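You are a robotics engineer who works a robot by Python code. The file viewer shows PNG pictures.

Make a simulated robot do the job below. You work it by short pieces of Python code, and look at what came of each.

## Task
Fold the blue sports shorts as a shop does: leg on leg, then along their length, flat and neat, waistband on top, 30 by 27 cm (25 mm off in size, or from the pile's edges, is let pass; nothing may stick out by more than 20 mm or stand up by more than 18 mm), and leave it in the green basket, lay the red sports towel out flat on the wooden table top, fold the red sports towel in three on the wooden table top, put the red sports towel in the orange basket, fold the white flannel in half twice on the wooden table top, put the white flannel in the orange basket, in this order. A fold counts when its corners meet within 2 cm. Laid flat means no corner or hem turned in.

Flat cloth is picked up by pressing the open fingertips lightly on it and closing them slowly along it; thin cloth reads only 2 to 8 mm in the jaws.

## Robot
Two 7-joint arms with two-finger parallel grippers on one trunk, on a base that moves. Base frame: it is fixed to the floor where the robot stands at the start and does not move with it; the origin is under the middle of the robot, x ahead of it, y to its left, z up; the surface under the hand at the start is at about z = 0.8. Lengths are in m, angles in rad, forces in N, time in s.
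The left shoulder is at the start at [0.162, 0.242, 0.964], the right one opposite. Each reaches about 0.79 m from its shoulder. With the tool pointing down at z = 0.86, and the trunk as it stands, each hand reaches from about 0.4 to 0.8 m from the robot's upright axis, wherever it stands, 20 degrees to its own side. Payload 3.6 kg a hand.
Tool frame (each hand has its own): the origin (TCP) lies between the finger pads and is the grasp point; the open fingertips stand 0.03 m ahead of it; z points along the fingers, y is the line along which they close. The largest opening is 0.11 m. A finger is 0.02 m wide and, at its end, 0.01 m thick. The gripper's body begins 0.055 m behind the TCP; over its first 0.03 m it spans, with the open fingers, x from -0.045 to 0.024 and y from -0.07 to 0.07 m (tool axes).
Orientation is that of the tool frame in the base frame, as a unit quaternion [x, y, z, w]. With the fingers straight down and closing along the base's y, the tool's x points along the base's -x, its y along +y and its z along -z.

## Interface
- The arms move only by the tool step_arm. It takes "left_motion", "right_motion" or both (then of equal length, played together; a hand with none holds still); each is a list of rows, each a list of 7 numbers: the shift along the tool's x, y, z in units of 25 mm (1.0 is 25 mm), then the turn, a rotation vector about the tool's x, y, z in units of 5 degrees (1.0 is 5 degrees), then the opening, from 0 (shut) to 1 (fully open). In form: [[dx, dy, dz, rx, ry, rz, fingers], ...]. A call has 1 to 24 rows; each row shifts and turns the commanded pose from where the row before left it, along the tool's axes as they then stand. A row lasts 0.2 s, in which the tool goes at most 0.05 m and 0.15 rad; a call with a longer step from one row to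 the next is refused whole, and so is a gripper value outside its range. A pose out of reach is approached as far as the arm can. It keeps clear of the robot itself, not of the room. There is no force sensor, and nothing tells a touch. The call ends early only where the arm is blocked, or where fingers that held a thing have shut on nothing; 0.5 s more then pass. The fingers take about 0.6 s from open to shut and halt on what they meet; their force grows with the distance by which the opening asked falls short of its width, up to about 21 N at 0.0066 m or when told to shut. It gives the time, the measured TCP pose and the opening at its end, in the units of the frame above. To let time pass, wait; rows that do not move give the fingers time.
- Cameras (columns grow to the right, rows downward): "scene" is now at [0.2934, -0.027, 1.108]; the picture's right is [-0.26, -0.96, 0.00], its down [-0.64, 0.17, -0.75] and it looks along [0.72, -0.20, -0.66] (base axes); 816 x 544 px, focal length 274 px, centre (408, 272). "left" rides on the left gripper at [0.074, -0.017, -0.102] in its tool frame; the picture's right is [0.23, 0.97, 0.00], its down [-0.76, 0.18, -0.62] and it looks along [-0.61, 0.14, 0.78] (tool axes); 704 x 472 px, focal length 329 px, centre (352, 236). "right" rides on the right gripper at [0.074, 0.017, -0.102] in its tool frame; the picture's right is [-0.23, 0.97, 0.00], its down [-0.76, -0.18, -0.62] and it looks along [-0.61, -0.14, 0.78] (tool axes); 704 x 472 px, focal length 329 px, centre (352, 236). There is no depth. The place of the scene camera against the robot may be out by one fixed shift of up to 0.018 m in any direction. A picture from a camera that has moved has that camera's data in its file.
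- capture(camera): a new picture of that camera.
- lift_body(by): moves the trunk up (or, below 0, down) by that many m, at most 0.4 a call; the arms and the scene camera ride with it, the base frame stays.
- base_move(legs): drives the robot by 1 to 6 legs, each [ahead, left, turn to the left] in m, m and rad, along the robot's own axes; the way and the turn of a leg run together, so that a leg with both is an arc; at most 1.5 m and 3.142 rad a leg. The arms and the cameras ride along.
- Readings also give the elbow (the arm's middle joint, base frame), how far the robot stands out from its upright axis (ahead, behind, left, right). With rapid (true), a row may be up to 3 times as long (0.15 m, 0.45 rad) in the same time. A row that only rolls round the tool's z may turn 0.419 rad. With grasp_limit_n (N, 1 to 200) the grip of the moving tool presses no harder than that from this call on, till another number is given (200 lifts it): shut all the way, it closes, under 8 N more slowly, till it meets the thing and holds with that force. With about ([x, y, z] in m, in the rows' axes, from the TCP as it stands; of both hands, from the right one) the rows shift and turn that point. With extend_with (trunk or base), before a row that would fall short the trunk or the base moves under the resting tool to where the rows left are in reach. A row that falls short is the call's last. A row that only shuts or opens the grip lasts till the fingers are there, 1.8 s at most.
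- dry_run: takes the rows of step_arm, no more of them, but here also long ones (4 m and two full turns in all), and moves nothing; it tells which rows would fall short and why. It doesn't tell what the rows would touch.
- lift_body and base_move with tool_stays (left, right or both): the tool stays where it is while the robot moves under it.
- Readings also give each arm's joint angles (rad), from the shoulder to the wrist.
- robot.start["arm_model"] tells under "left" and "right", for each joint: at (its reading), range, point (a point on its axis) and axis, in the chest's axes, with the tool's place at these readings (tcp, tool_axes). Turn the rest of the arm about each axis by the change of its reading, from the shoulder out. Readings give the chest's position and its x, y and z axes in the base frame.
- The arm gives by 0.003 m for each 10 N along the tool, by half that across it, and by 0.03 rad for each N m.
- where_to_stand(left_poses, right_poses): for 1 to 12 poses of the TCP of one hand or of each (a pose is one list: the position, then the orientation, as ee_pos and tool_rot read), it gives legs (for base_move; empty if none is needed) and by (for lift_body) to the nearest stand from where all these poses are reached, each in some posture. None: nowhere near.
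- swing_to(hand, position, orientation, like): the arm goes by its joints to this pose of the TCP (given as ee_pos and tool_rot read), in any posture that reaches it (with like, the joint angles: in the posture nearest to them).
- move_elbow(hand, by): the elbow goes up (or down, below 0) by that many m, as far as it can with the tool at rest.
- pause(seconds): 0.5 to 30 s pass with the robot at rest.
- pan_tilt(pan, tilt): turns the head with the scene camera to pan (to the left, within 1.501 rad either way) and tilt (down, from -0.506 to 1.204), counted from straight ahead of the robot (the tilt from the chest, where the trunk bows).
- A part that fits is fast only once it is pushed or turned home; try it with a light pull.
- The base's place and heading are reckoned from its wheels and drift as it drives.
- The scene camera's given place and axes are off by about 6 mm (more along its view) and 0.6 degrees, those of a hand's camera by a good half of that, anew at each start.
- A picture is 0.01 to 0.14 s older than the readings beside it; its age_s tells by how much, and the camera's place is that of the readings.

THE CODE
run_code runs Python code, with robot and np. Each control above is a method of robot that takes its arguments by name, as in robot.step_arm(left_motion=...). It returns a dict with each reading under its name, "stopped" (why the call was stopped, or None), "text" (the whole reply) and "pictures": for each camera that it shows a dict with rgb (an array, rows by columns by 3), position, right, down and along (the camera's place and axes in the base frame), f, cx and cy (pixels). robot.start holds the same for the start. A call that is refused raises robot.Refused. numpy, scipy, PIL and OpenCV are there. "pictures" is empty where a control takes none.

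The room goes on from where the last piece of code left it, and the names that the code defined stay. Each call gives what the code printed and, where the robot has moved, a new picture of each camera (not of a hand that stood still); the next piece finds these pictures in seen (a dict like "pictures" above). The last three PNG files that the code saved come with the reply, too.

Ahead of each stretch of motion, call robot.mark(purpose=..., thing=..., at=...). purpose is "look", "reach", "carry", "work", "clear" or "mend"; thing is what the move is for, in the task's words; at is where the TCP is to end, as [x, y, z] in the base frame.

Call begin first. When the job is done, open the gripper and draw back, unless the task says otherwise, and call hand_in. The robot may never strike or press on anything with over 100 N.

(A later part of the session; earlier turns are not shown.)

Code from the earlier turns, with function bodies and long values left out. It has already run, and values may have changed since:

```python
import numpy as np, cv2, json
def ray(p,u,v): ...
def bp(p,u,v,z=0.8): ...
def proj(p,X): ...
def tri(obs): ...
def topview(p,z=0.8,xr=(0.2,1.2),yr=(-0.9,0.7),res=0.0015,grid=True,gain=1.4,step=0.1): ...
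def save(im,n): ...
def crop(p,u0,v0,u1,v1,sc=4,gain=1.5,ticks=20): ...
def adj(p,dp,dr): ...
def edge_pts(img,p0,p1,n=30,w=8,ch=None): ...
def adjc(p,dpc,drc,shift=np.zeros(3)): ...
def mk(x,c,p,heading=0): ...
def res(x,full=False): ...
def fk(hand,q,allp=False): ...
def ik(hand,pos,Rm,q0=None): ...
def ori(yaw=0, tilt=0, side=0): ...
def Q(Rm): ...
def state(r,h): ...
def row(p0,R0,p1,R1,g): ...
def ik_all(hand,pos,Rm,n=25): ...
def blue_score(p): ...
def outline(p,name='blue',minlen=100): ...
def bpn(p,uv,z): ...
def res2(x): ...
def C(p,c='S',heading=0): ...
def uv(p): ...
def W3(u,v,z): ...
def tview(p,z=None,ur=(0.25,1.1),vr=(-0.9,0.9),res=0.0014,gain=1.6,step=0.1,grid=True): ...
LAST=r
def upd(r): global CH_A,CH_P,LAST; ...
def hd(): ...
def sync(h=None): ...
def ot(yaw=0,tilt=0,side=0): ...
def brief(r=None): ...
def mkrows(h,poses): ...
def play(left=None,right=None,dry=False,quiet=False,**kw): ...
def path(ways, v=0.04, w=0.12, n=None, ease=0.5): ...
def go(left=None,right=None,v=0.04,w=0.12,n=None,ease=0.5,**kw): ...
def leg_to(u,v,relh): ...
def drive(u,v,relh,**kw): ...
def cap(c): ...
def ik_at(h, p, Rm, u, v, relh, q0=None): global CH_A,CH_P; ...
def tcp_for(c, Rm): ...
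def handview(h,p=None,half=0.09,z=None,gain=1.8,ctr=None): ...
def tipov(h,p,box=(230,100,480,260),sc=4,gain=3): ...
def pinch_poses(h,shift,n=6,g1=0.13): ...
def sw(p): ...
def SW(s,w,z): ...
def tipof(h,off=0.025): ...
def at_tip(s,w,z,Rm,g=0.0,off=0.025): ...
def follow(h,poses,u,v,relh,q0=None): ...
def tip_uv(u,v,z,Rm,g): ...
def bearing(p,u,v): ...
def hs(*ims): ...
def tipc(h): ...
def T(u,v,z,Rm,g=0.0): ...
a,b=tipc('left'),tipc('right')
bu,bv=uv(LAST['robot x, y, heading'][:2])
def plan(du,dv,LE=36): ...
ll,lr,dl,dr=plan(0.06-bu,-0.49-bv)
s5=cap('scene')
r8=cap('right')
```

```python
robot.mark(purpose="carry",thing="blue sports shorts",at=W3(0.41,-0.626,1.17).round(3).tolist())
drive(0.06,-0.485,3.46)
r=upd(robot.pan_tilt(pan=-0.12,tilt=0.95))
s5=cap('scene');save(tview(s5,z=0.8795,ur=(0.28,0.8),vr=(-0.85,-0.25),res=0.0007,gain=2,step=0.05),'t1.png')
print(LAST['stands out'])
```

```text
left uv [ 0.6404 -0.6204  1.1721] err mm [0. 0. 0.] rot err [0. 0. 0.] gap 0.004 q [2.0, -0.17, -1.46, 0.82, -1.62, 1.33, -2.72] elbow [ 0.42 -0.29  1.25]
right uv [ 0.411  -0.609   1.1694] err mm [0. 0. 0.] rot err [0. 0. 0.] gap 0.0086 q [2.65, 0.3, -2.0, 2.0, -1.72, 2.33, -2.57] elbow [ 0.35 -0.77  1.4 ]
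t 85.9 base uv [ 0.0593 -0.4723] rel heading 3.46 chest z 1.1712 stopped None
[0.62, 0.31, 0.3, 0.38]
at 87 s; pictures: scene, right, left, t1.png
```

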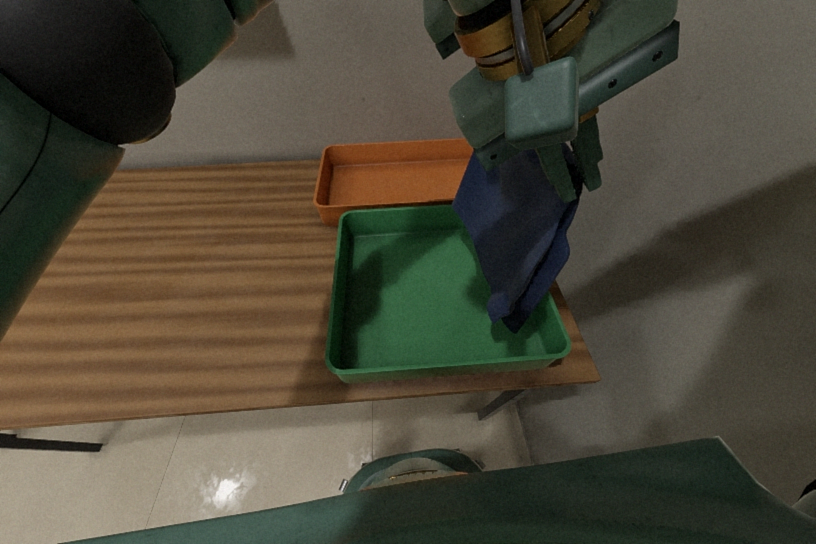

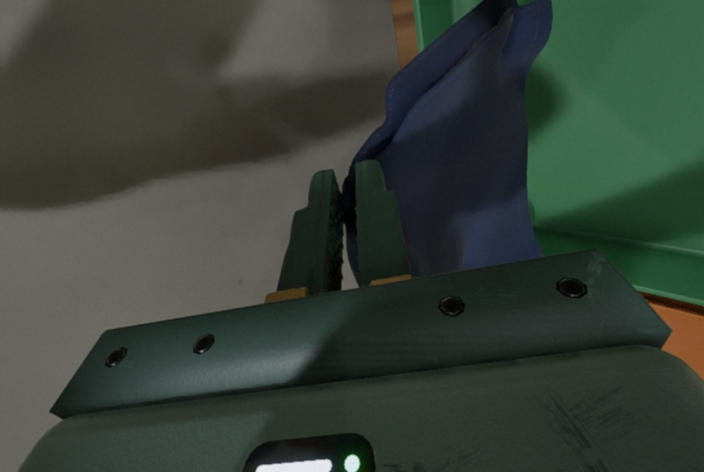

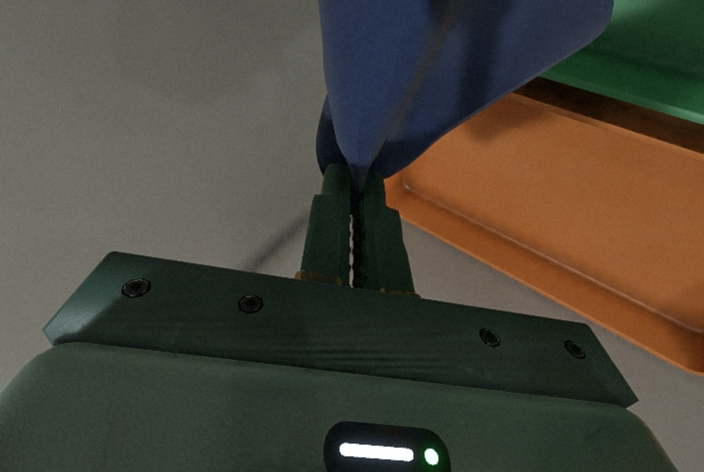

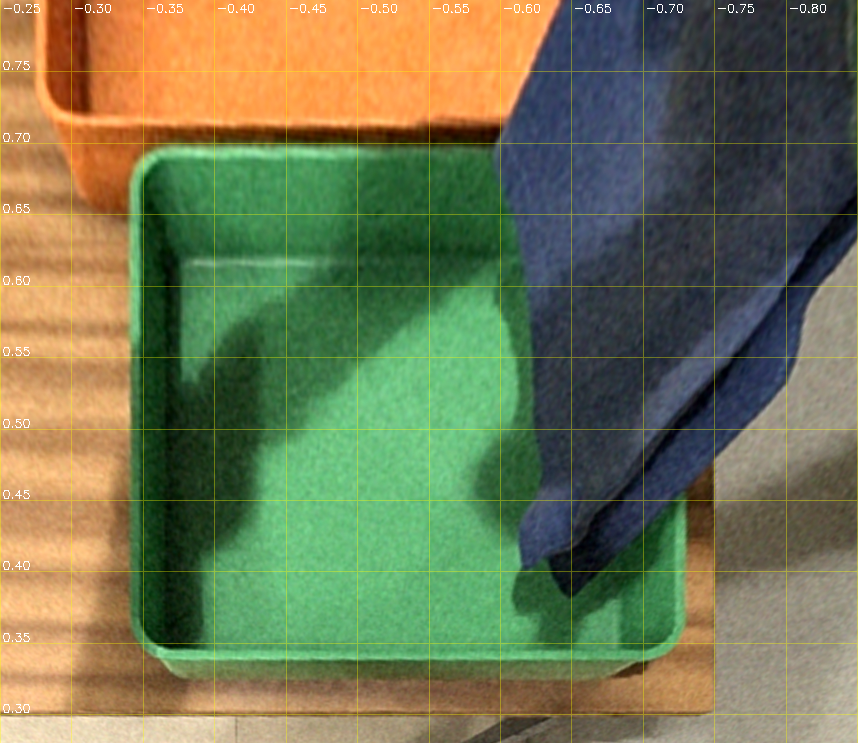

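```python
save(crop(s5,440,340,640,480,5,2.5),'a.png')
print(uv(bp(s5,598,380,0.80)),[uv(bp(s5,*x,z)).round(3) for x,z in(((507,410),0),((520,462),0),((519,410),0.08),((533,460),0.08))])
a,b=tipc('left'),tipc('right');print(a,b)
bu,bv=uv(LAST['robot x, y, heading'][:2]);ZF=0.806
uL=a[0]-0.003;uR=b[0]-0.003;off=b[1]-a[1]
pts=[(-0.655,1.10,40),(-0.682,1.062,44),(-0.672,1.042,44),(-0.635,1.018,42),(-0.55,0.943,34),(-0.48,0.878,22),(-0.432,0.836,14)]
dl=[T(uL,v,z,ot(-3,18,-s)) for v,z,s in pts];dr=[T(uR,v+off,z,ot(-2,0,-s)) for v,z,s in pts]
go(dl,dr,dry=True)
print([(x[3]) for x in follow('right',dr,bu,bv,3.46)])
```

```text
[ 0.31827812 -0.79664119  0.8       ] [array([ 0.384, -0.883,  0.   ]), array([ 0.201, -0.883,  0.   ]), array([ 0.371, -0.906,  0.08 ]), array([ 0.205, -0.906,  0.08 ])]
[ 0.64691119 -0.63826733  1.14891026] [ 0.41045266 -0.62661662  1.14510825]
DRY every row is in reach
[[0.37, -0.77, 1.38], [0.39, -0.77, 1.36], [0.4, -0.76, 1.35], [0.42, -0.73, 1.32], [0.45, -0.67, 1.26], [0.45, -0.65, 1.2], [0.45, -0.63, 1.16]]
at 90 s; pictures: scene, a.png
```

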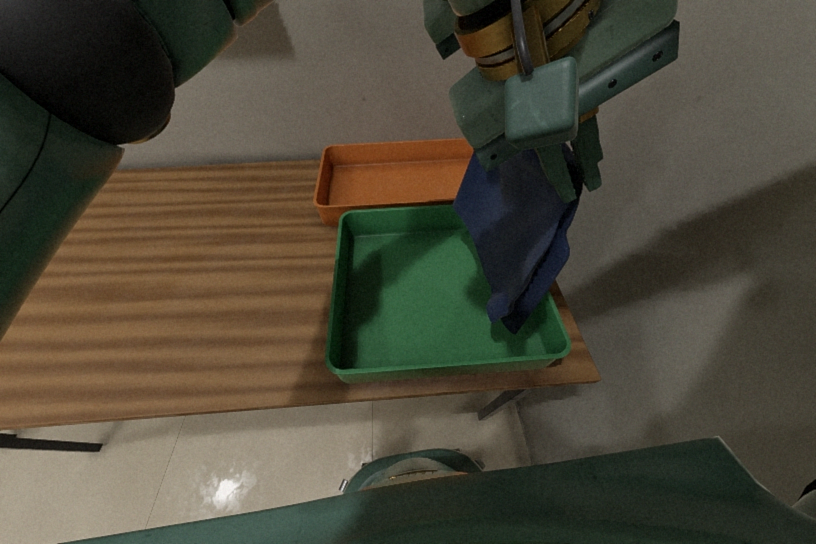

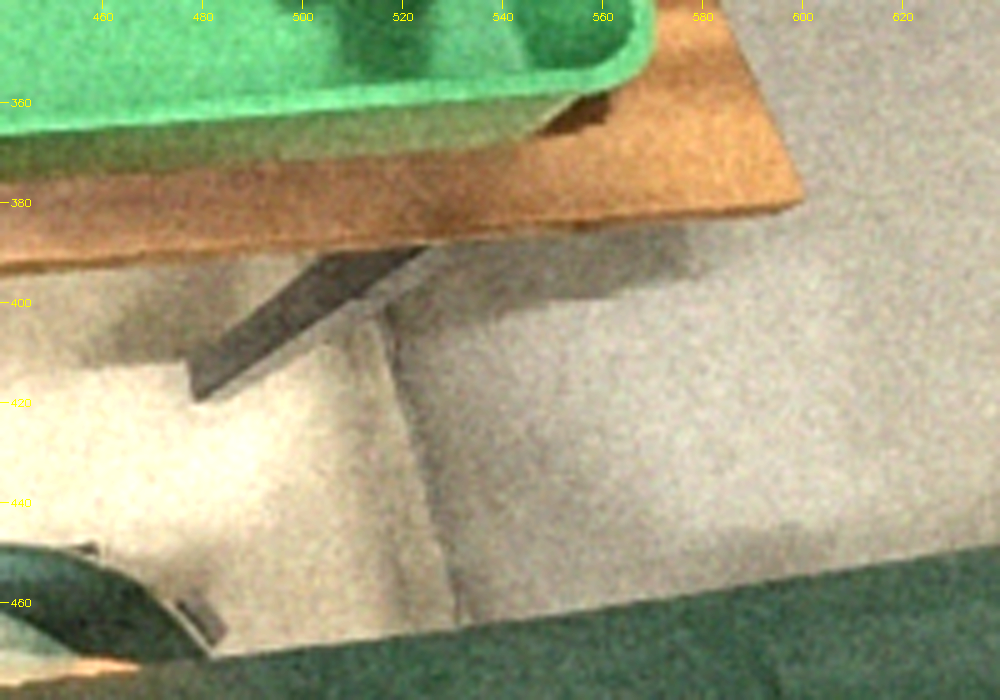

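```python
robot.mark(purpose="carry",thing="blue sports shorts",at=dr[-1][0].round(3).tolist())
go(dl[:4],dr[:4],v=0.02);print(LAST['stands out'])
s5=cap('scene');save(crop(s5,320,150,620,400,4,2.4),'a.png')
```

```text
left uv [ 0.6394 -0.6137  1.0395] err mm [1.3 0.9 0.3] rot err [-0.   0.1 -0.1] gap 0.0038 q [1.7, -0.04, -1.49, 1.07, -1.68, 1.01, -2.62] elbow [ 0.43 -0.25  1.16]
right uv [ 0.4085 -0.6026  1.0398] err mm [ 0.3  0.7 -0.5] rot err [-0.2  0.3  0.1] gap 0.0086 q [2.31, 0.18, -2.07, 2.08, -1.83, 2.15, -2.18] elbow [ 0.42 -0.72  1.33]
t 92.8 base uv [ 0.0593 -0.472 ] rel heading 3.46 chest z 1.1713 stopped None
[0.62, 0.31, 0.3, 0.34]
at 93 s; pictures: scene, right, left, a.png
```

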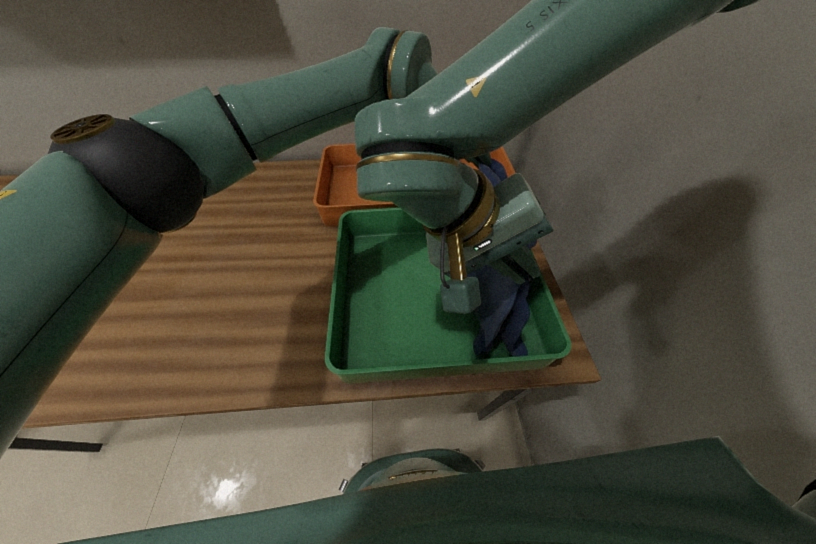

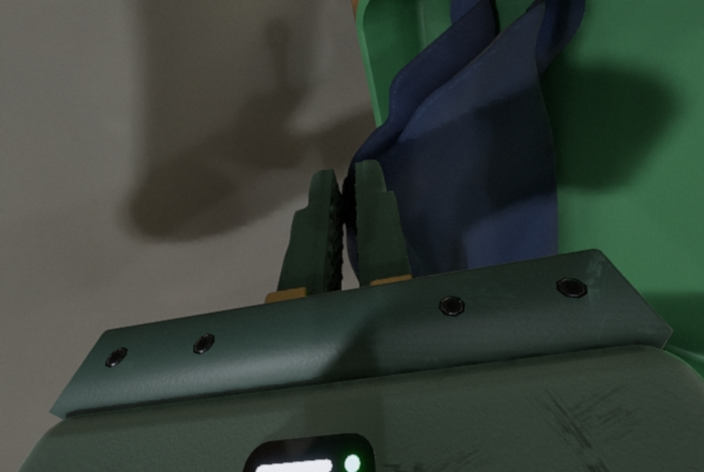

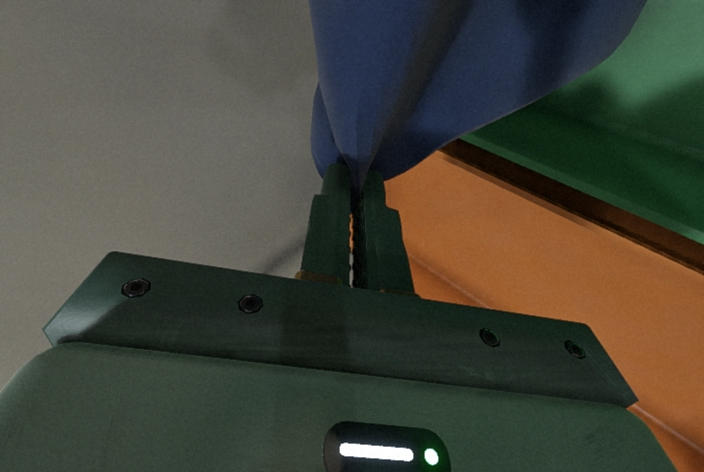

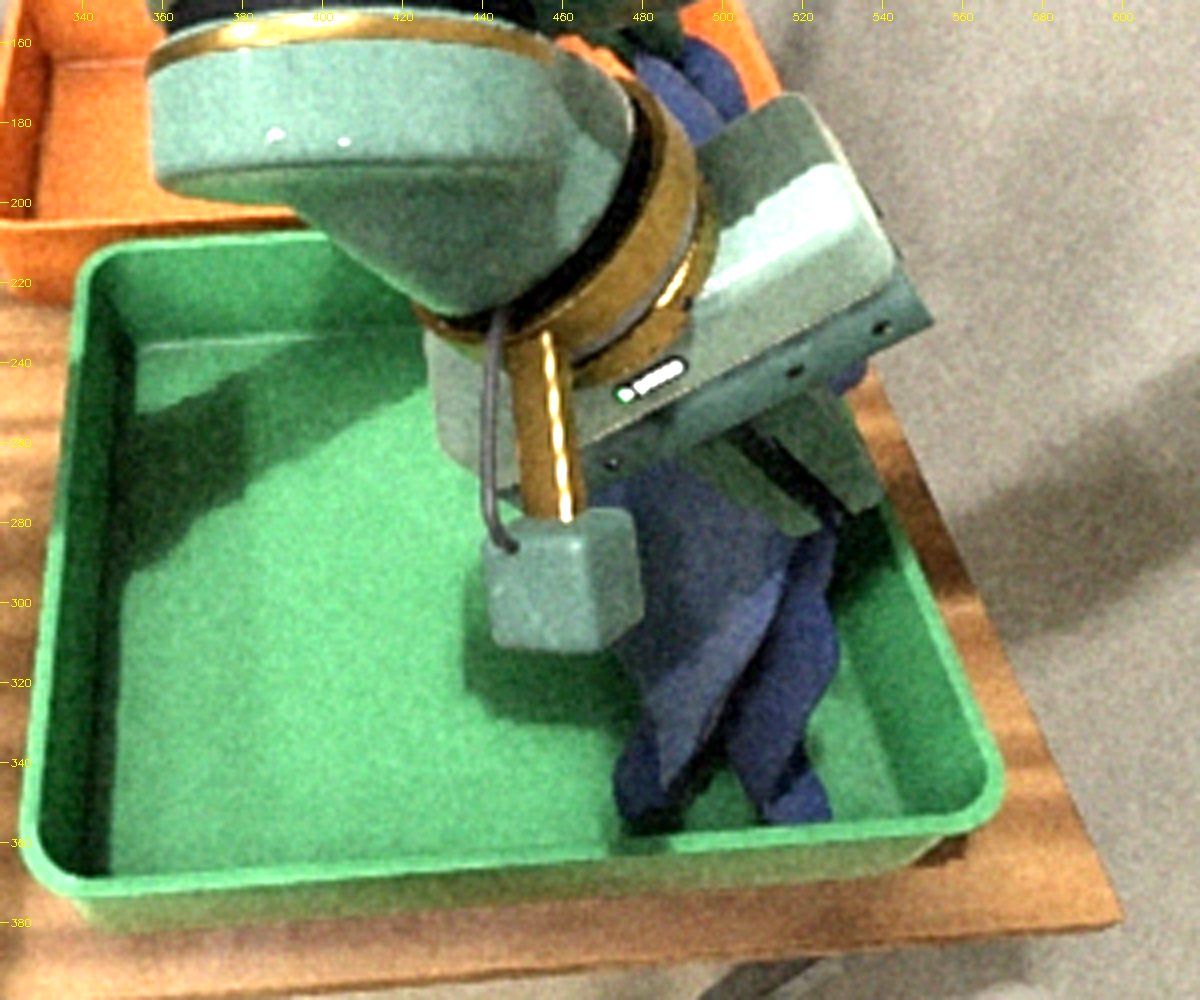

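```python
pts=[(-0.595,0.993,38),(-0.545,0.945,33)]
dl2=[T(uL,v,z,ot(-3,18,-s)) for v,z,s in pts];dr2=[T(uR,v+off,z,ot(-2,0,-s)) for v,z,s in pts]
go(dl2,dr2,v=0.018)
s5=cap('scene');save(crop(s5,320,150,620,400,4,2.4),'a.png')
```

```text
left uv [ 0.6378 -0.5279  0.969 ] err mm [0.8 0.4 0.1] rot err [-0.3 -0.1 -0.1] gap 0.0038 q [1.66, 0.18, -1.62, 1.3, -1.79, 0.98, -2.52] elbow [ 0.43 -0.18  1.14]
right uv [ 0.4076 -0.5166  0.97  ] err mm [-0.4  0.4 -0.2] rot err [-0.2  0.1 -0.1] gap 0.0086 q [2.06, 0.01, -1.99, 1.89, -1.89, 2.03, -2.0] elbow [ 0.45 -0.67  1.26]
t 95.3 base uv [ 0.0593 -0.472 ] rel heading 3.46 chest z 1.1716 stopped None
at 95 s; pictures: scene, right, left, a.png
```

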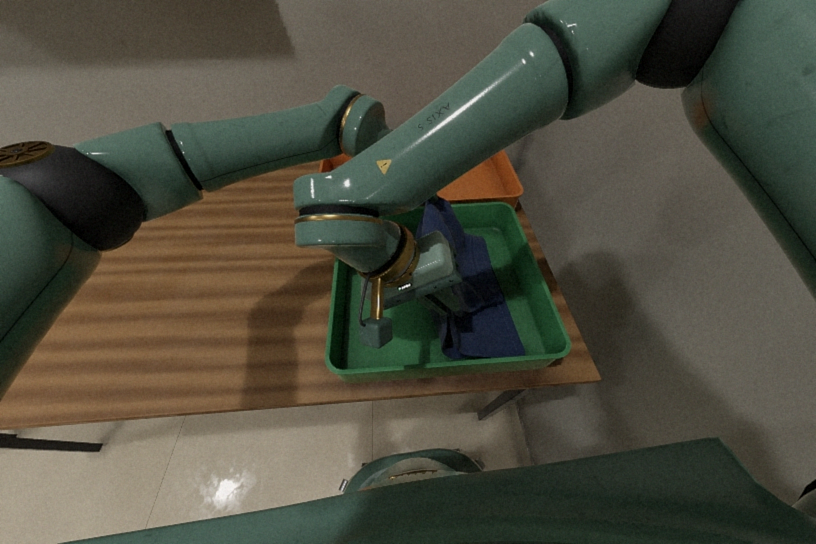

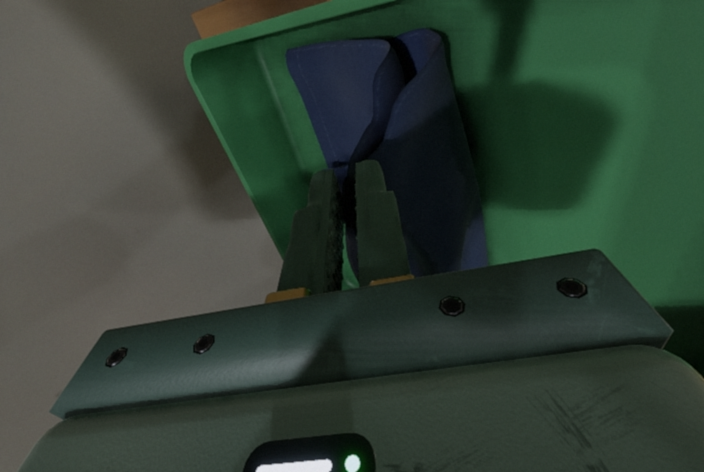

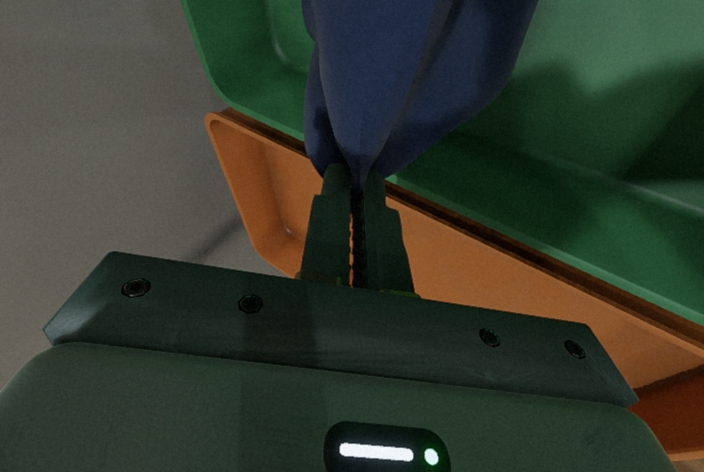

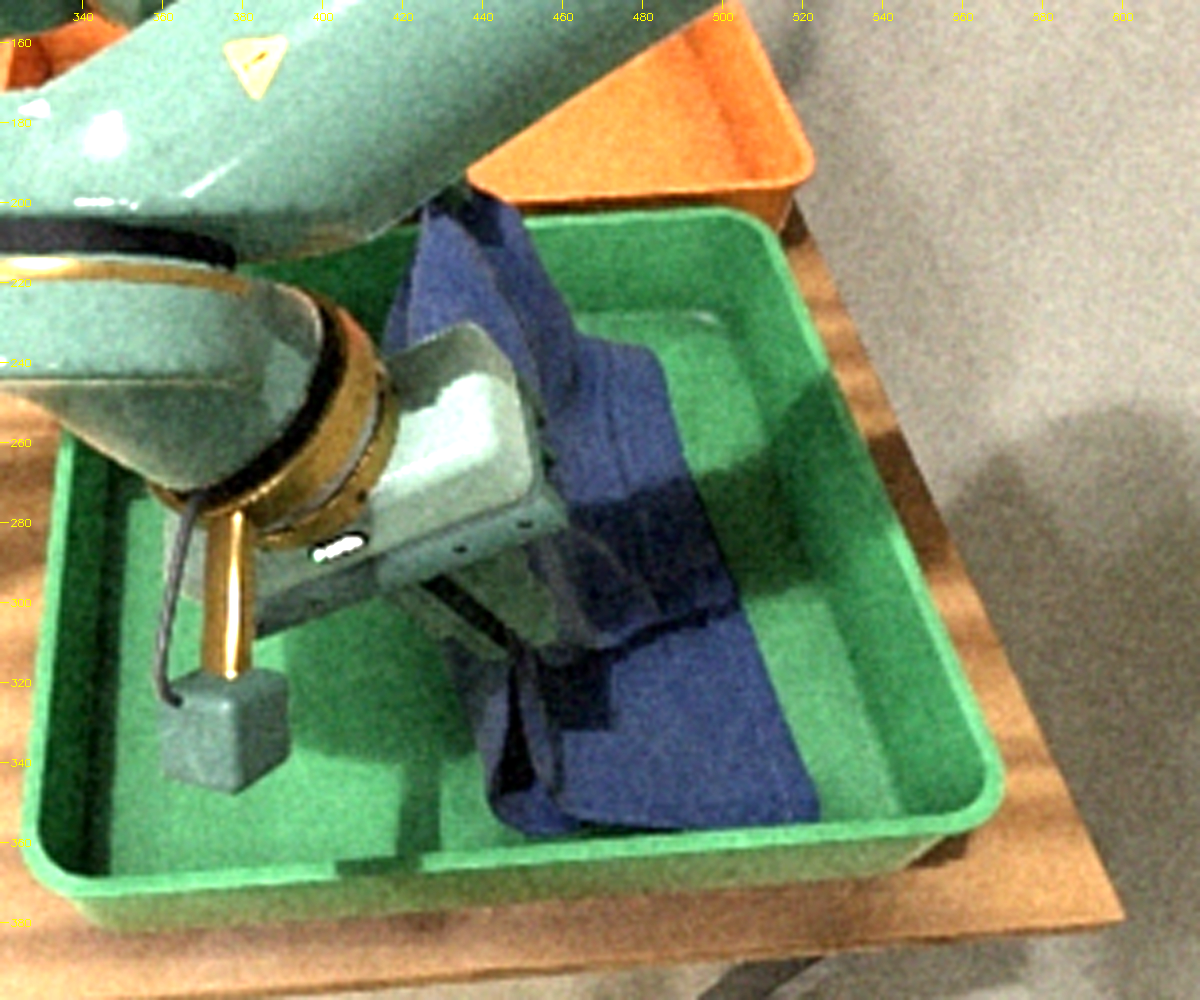

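```python
pts=[(-0.485,0.892,24),(-0.445,0.855,16),(-0.425,0.84,14)]
dl2=[T(uL+0.002,v,z,ot(-3,17,-s)) for v,z,s in pts];dr2=[T(uR+0.002,v+off,z,ot(-2,0,-s)) for v,z,s in pts]
r=go(dl2,dr2,v=0.016,dry=True)
if 'every row' in r['text']: go(dl2,dr2,v=0.016)
s5=cap('scene');save(crop(s5,300,150,600,400,4,2.4),'a.png')
```

```text
DRY every row is in reach
left uv [ 0.6389 -0.4178  0.8681] err mm [ 1.1 -0.5  0.3] rot err [-0.   0.1  0.2] gap 0.0038 q [1.66, 0.29, -1.86, 1.37, -1.99, 1.03, -2.4] elbow [ 0.42 -0.15  1.14]
right uv [ 0.4099 -0.4053  0.869 ] err mm [ 0.1  0.8 -0.1] rot err [-0.1  0.  -0.3] gap 0.0084 q [1.74, -0.13, -1.94, 1.64, -2.06, 1.73, -1.83] elbow [ 0.45 -0.63  1.16]
t 98.2 base uv [ 0.0593 -0.472 ] rel heading 3.46 chest z 1.1709 stopped None
at 98 s; pictures: scene, right, left, a.png
```

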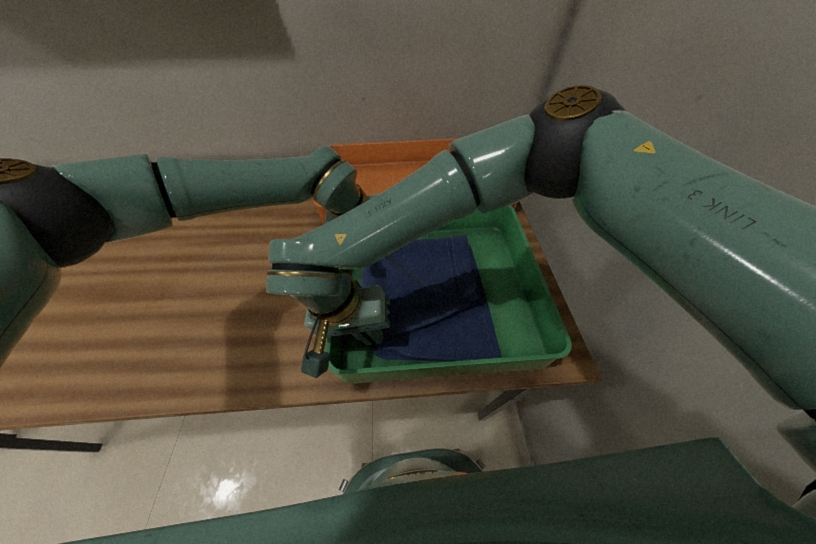

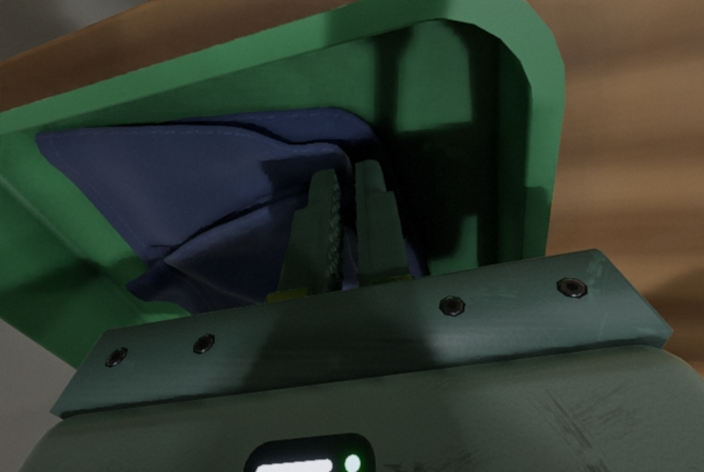

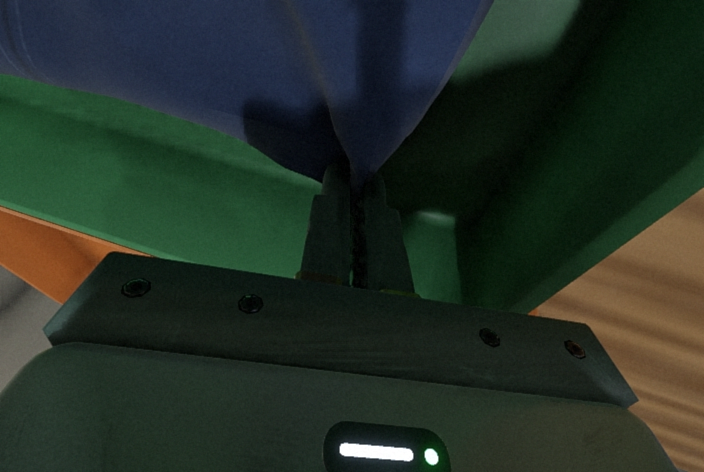

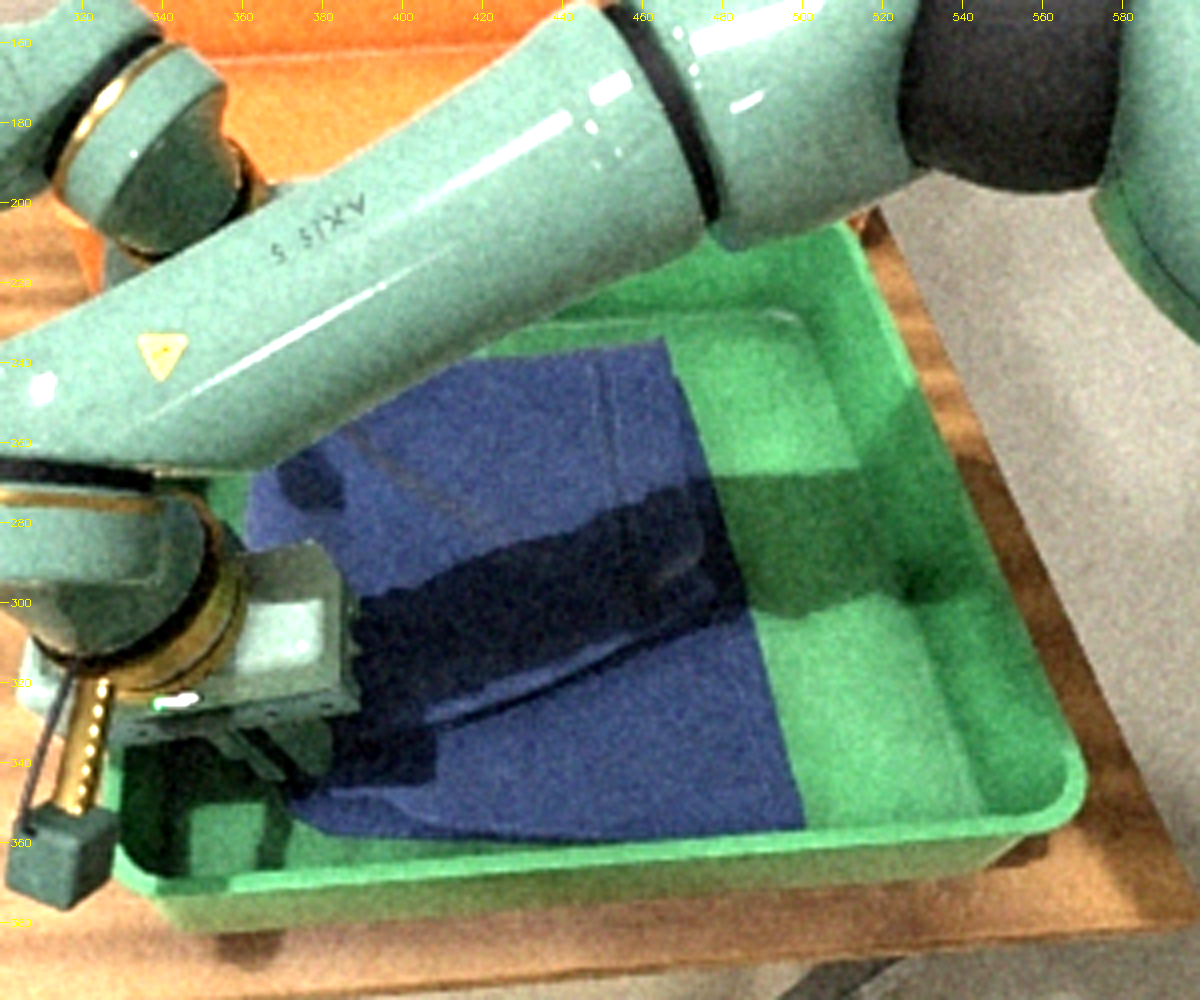

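```python
a,b=tipc('left'),tipc('right')
robot.mark(purpose="clear",thing="blue sports shorts",at=W3(b[0],b[1]+0.01,0.93).round(3).tolist())
seq=[(0.004,0.0,12,0.17),(0.009,-0.002,9,0.27),(0.012,-0.003,6,0.29),(0.012,-0.003,6,0.29)]
play([T(a[0],a[1]+dv,a[2]+dz,ot(-3,17,-s),g) for dv,dz,s,g in seq],[T(b[0],b[1]+dv,b[2]+dz,ot(-2,0,-s),g) for dv,dz,s,g in seq])
l3=cap('left');r3=cap('right')
save(np.vstack([crop(l3,180,0,580,280,3,3.5),crop(r3,180,20,580,300,3,3.5)]),'a.png')
```

```text
left uv [ 0.6387 -0.4092  0.8661] err mm [1.3 0.2 0.6] rot err [-0.3  0.  -0.1] gap 0.0328 q [1.71, 0.23, -1.94, 1.36, -2.05, 1.13, -2.34] elbow [ 0.43 -0.16  1.15]
right uv [ 0.4099 -0.3975  0.8664] err mm [ 0.3  0.7 -0.4] rot err [-0.   0.1 -0.1] gap 0.0324 q [1.7, -0.05, -1.9, 1.71, -2.11, 1.62, -1.76] elbow [ 0.45 -0.65  1.15]
t 99.8 base uv [ 0.0593 -0.472 ] rel heading 3.46 chest z 1.1709 stopped None
at 100 s; pictures: scene, right, left, a.png
```

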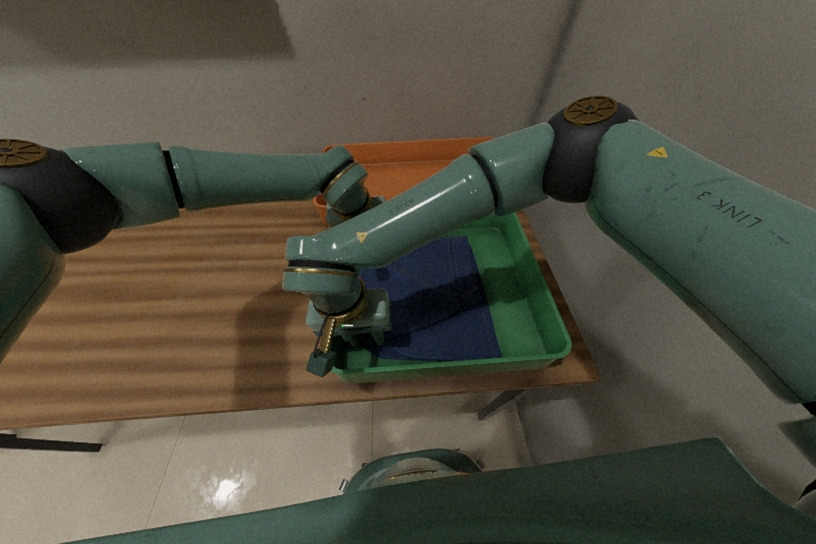

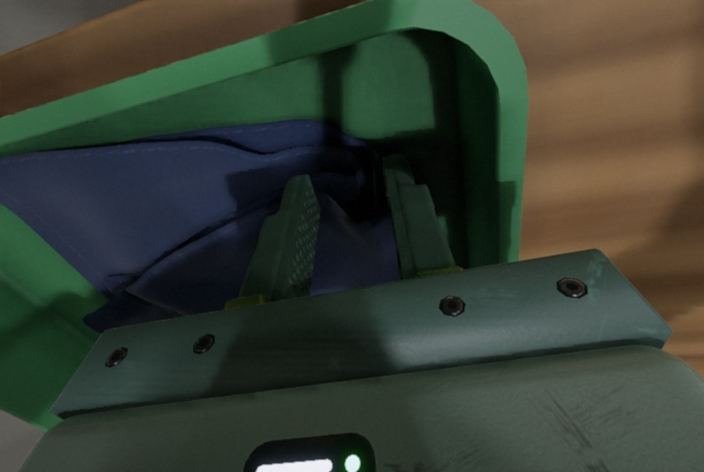

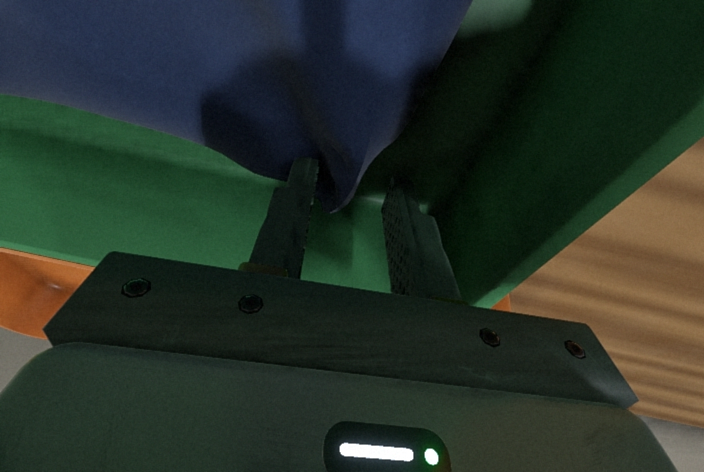

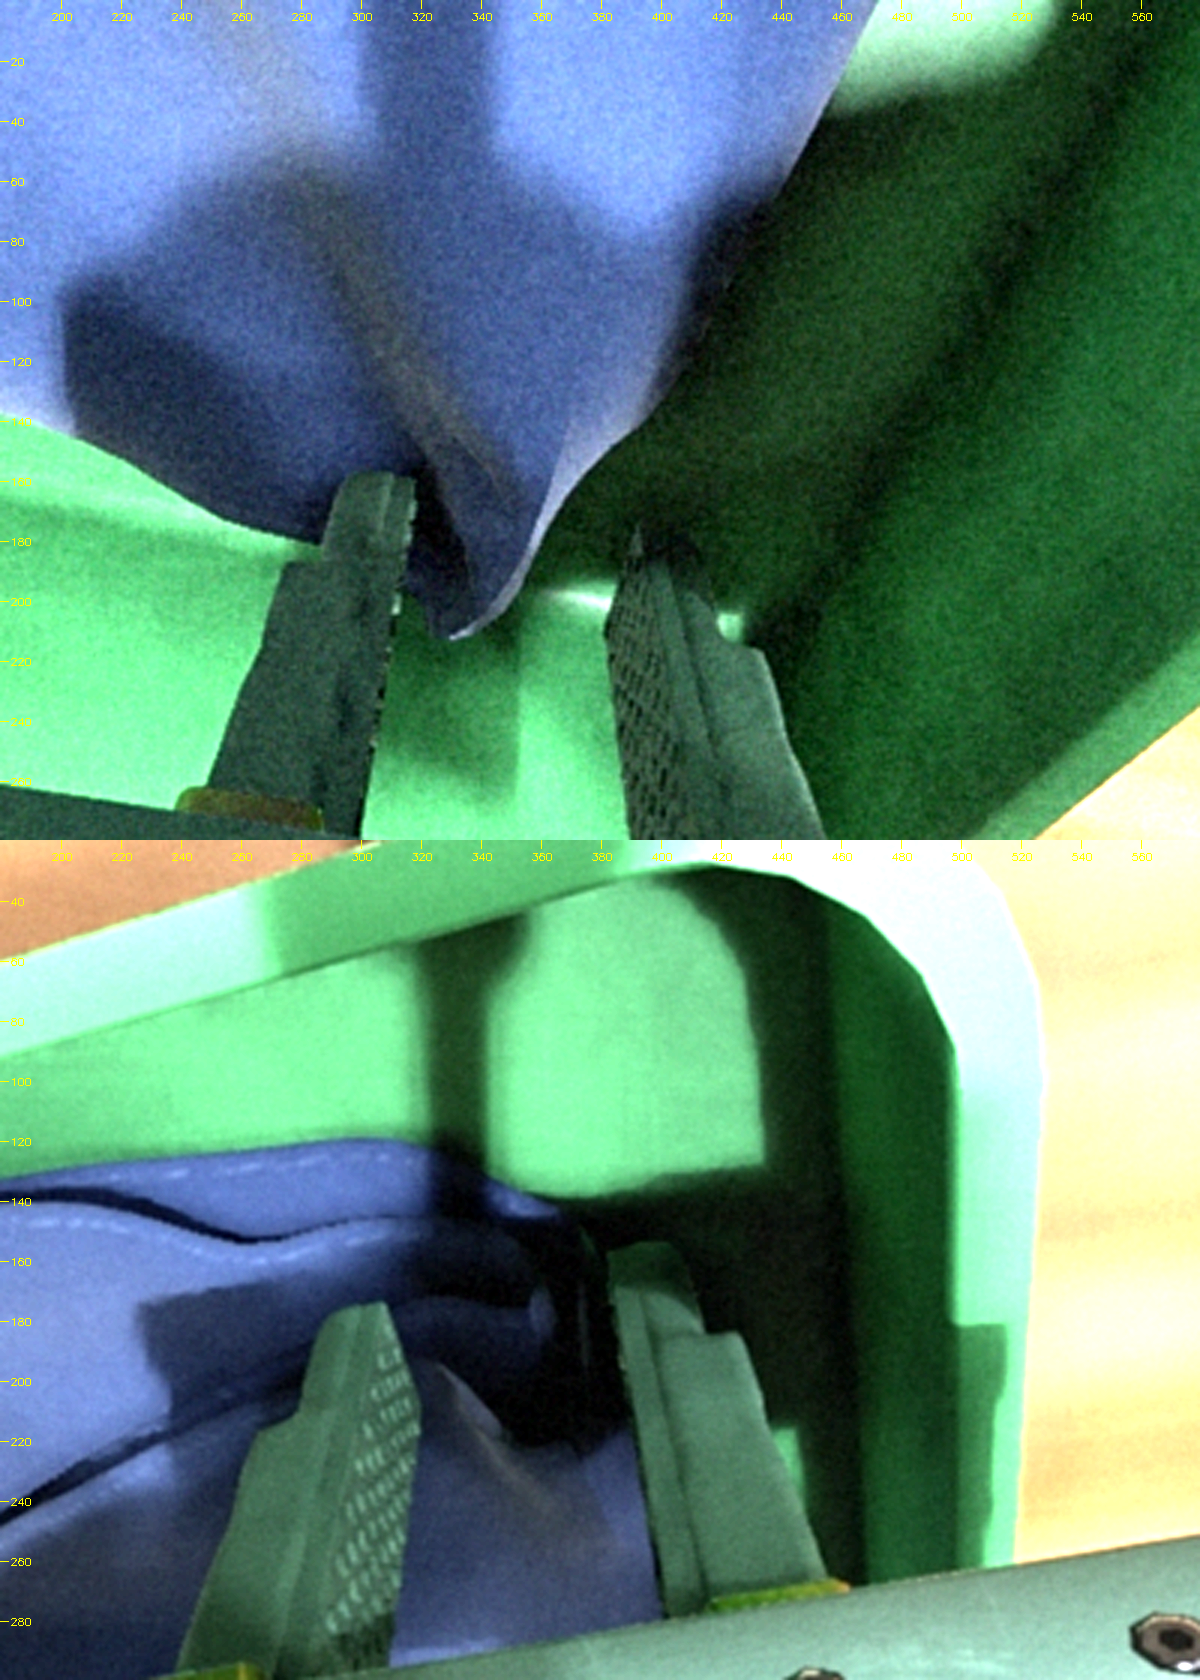

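```python
a,b=tipc('left'),tipc('right')
go([T(a[0],a[1],0.875,ot(-3,17,-4),0.29),T(a[0]-0.01,a[1]+0.01,0.92,ot(-3,12,0),0.2)],[T(b[0],b[1],0.875,ot(-2,0,-4),0.29),T(b[0]+0.0,b[1]+0.01,0.92,ot(-2,-4,0),0.2)],v=0.02)
l3=cap('left');r3=cap('right');s5=cap('scene')
save(np.vstack([crop(l3,100,0,560,260,3,3),crop(r3,100,0,560,260,3,3)]),'a.png');save(crop(s5,300,150,600,400,4,2.4),'b.png')
```

```text
left uv [ 0.6306 -0.4021  0.9497] err mm [0.9 0.6 0.4] rot err [-0.2 -0.   0. ] gap 0.0216 q [1.91, 0.21, -1.94, 1.38, -1.92, 1.38, -2.48] elbow [ 0.43 -0.17  1.21]
right uv [ 0.4118 -0.3909  0.9496] err mm [ 0.3  0.6 -0.3] rot err [-0.2 -0.   0. ] gap 0.0214 q [1.81, 0.04, -1.73, 1.78, -1.96, 1.66, -1.82] elbow [ 0.46 -0.67  1.19]
t 101.8 base uv [ 0.0593 -0.472 ] rel heading 3.46 chest z 1.1709 stopped None
at 102 s; pictures: scene, right, left, a.png, b.png
```

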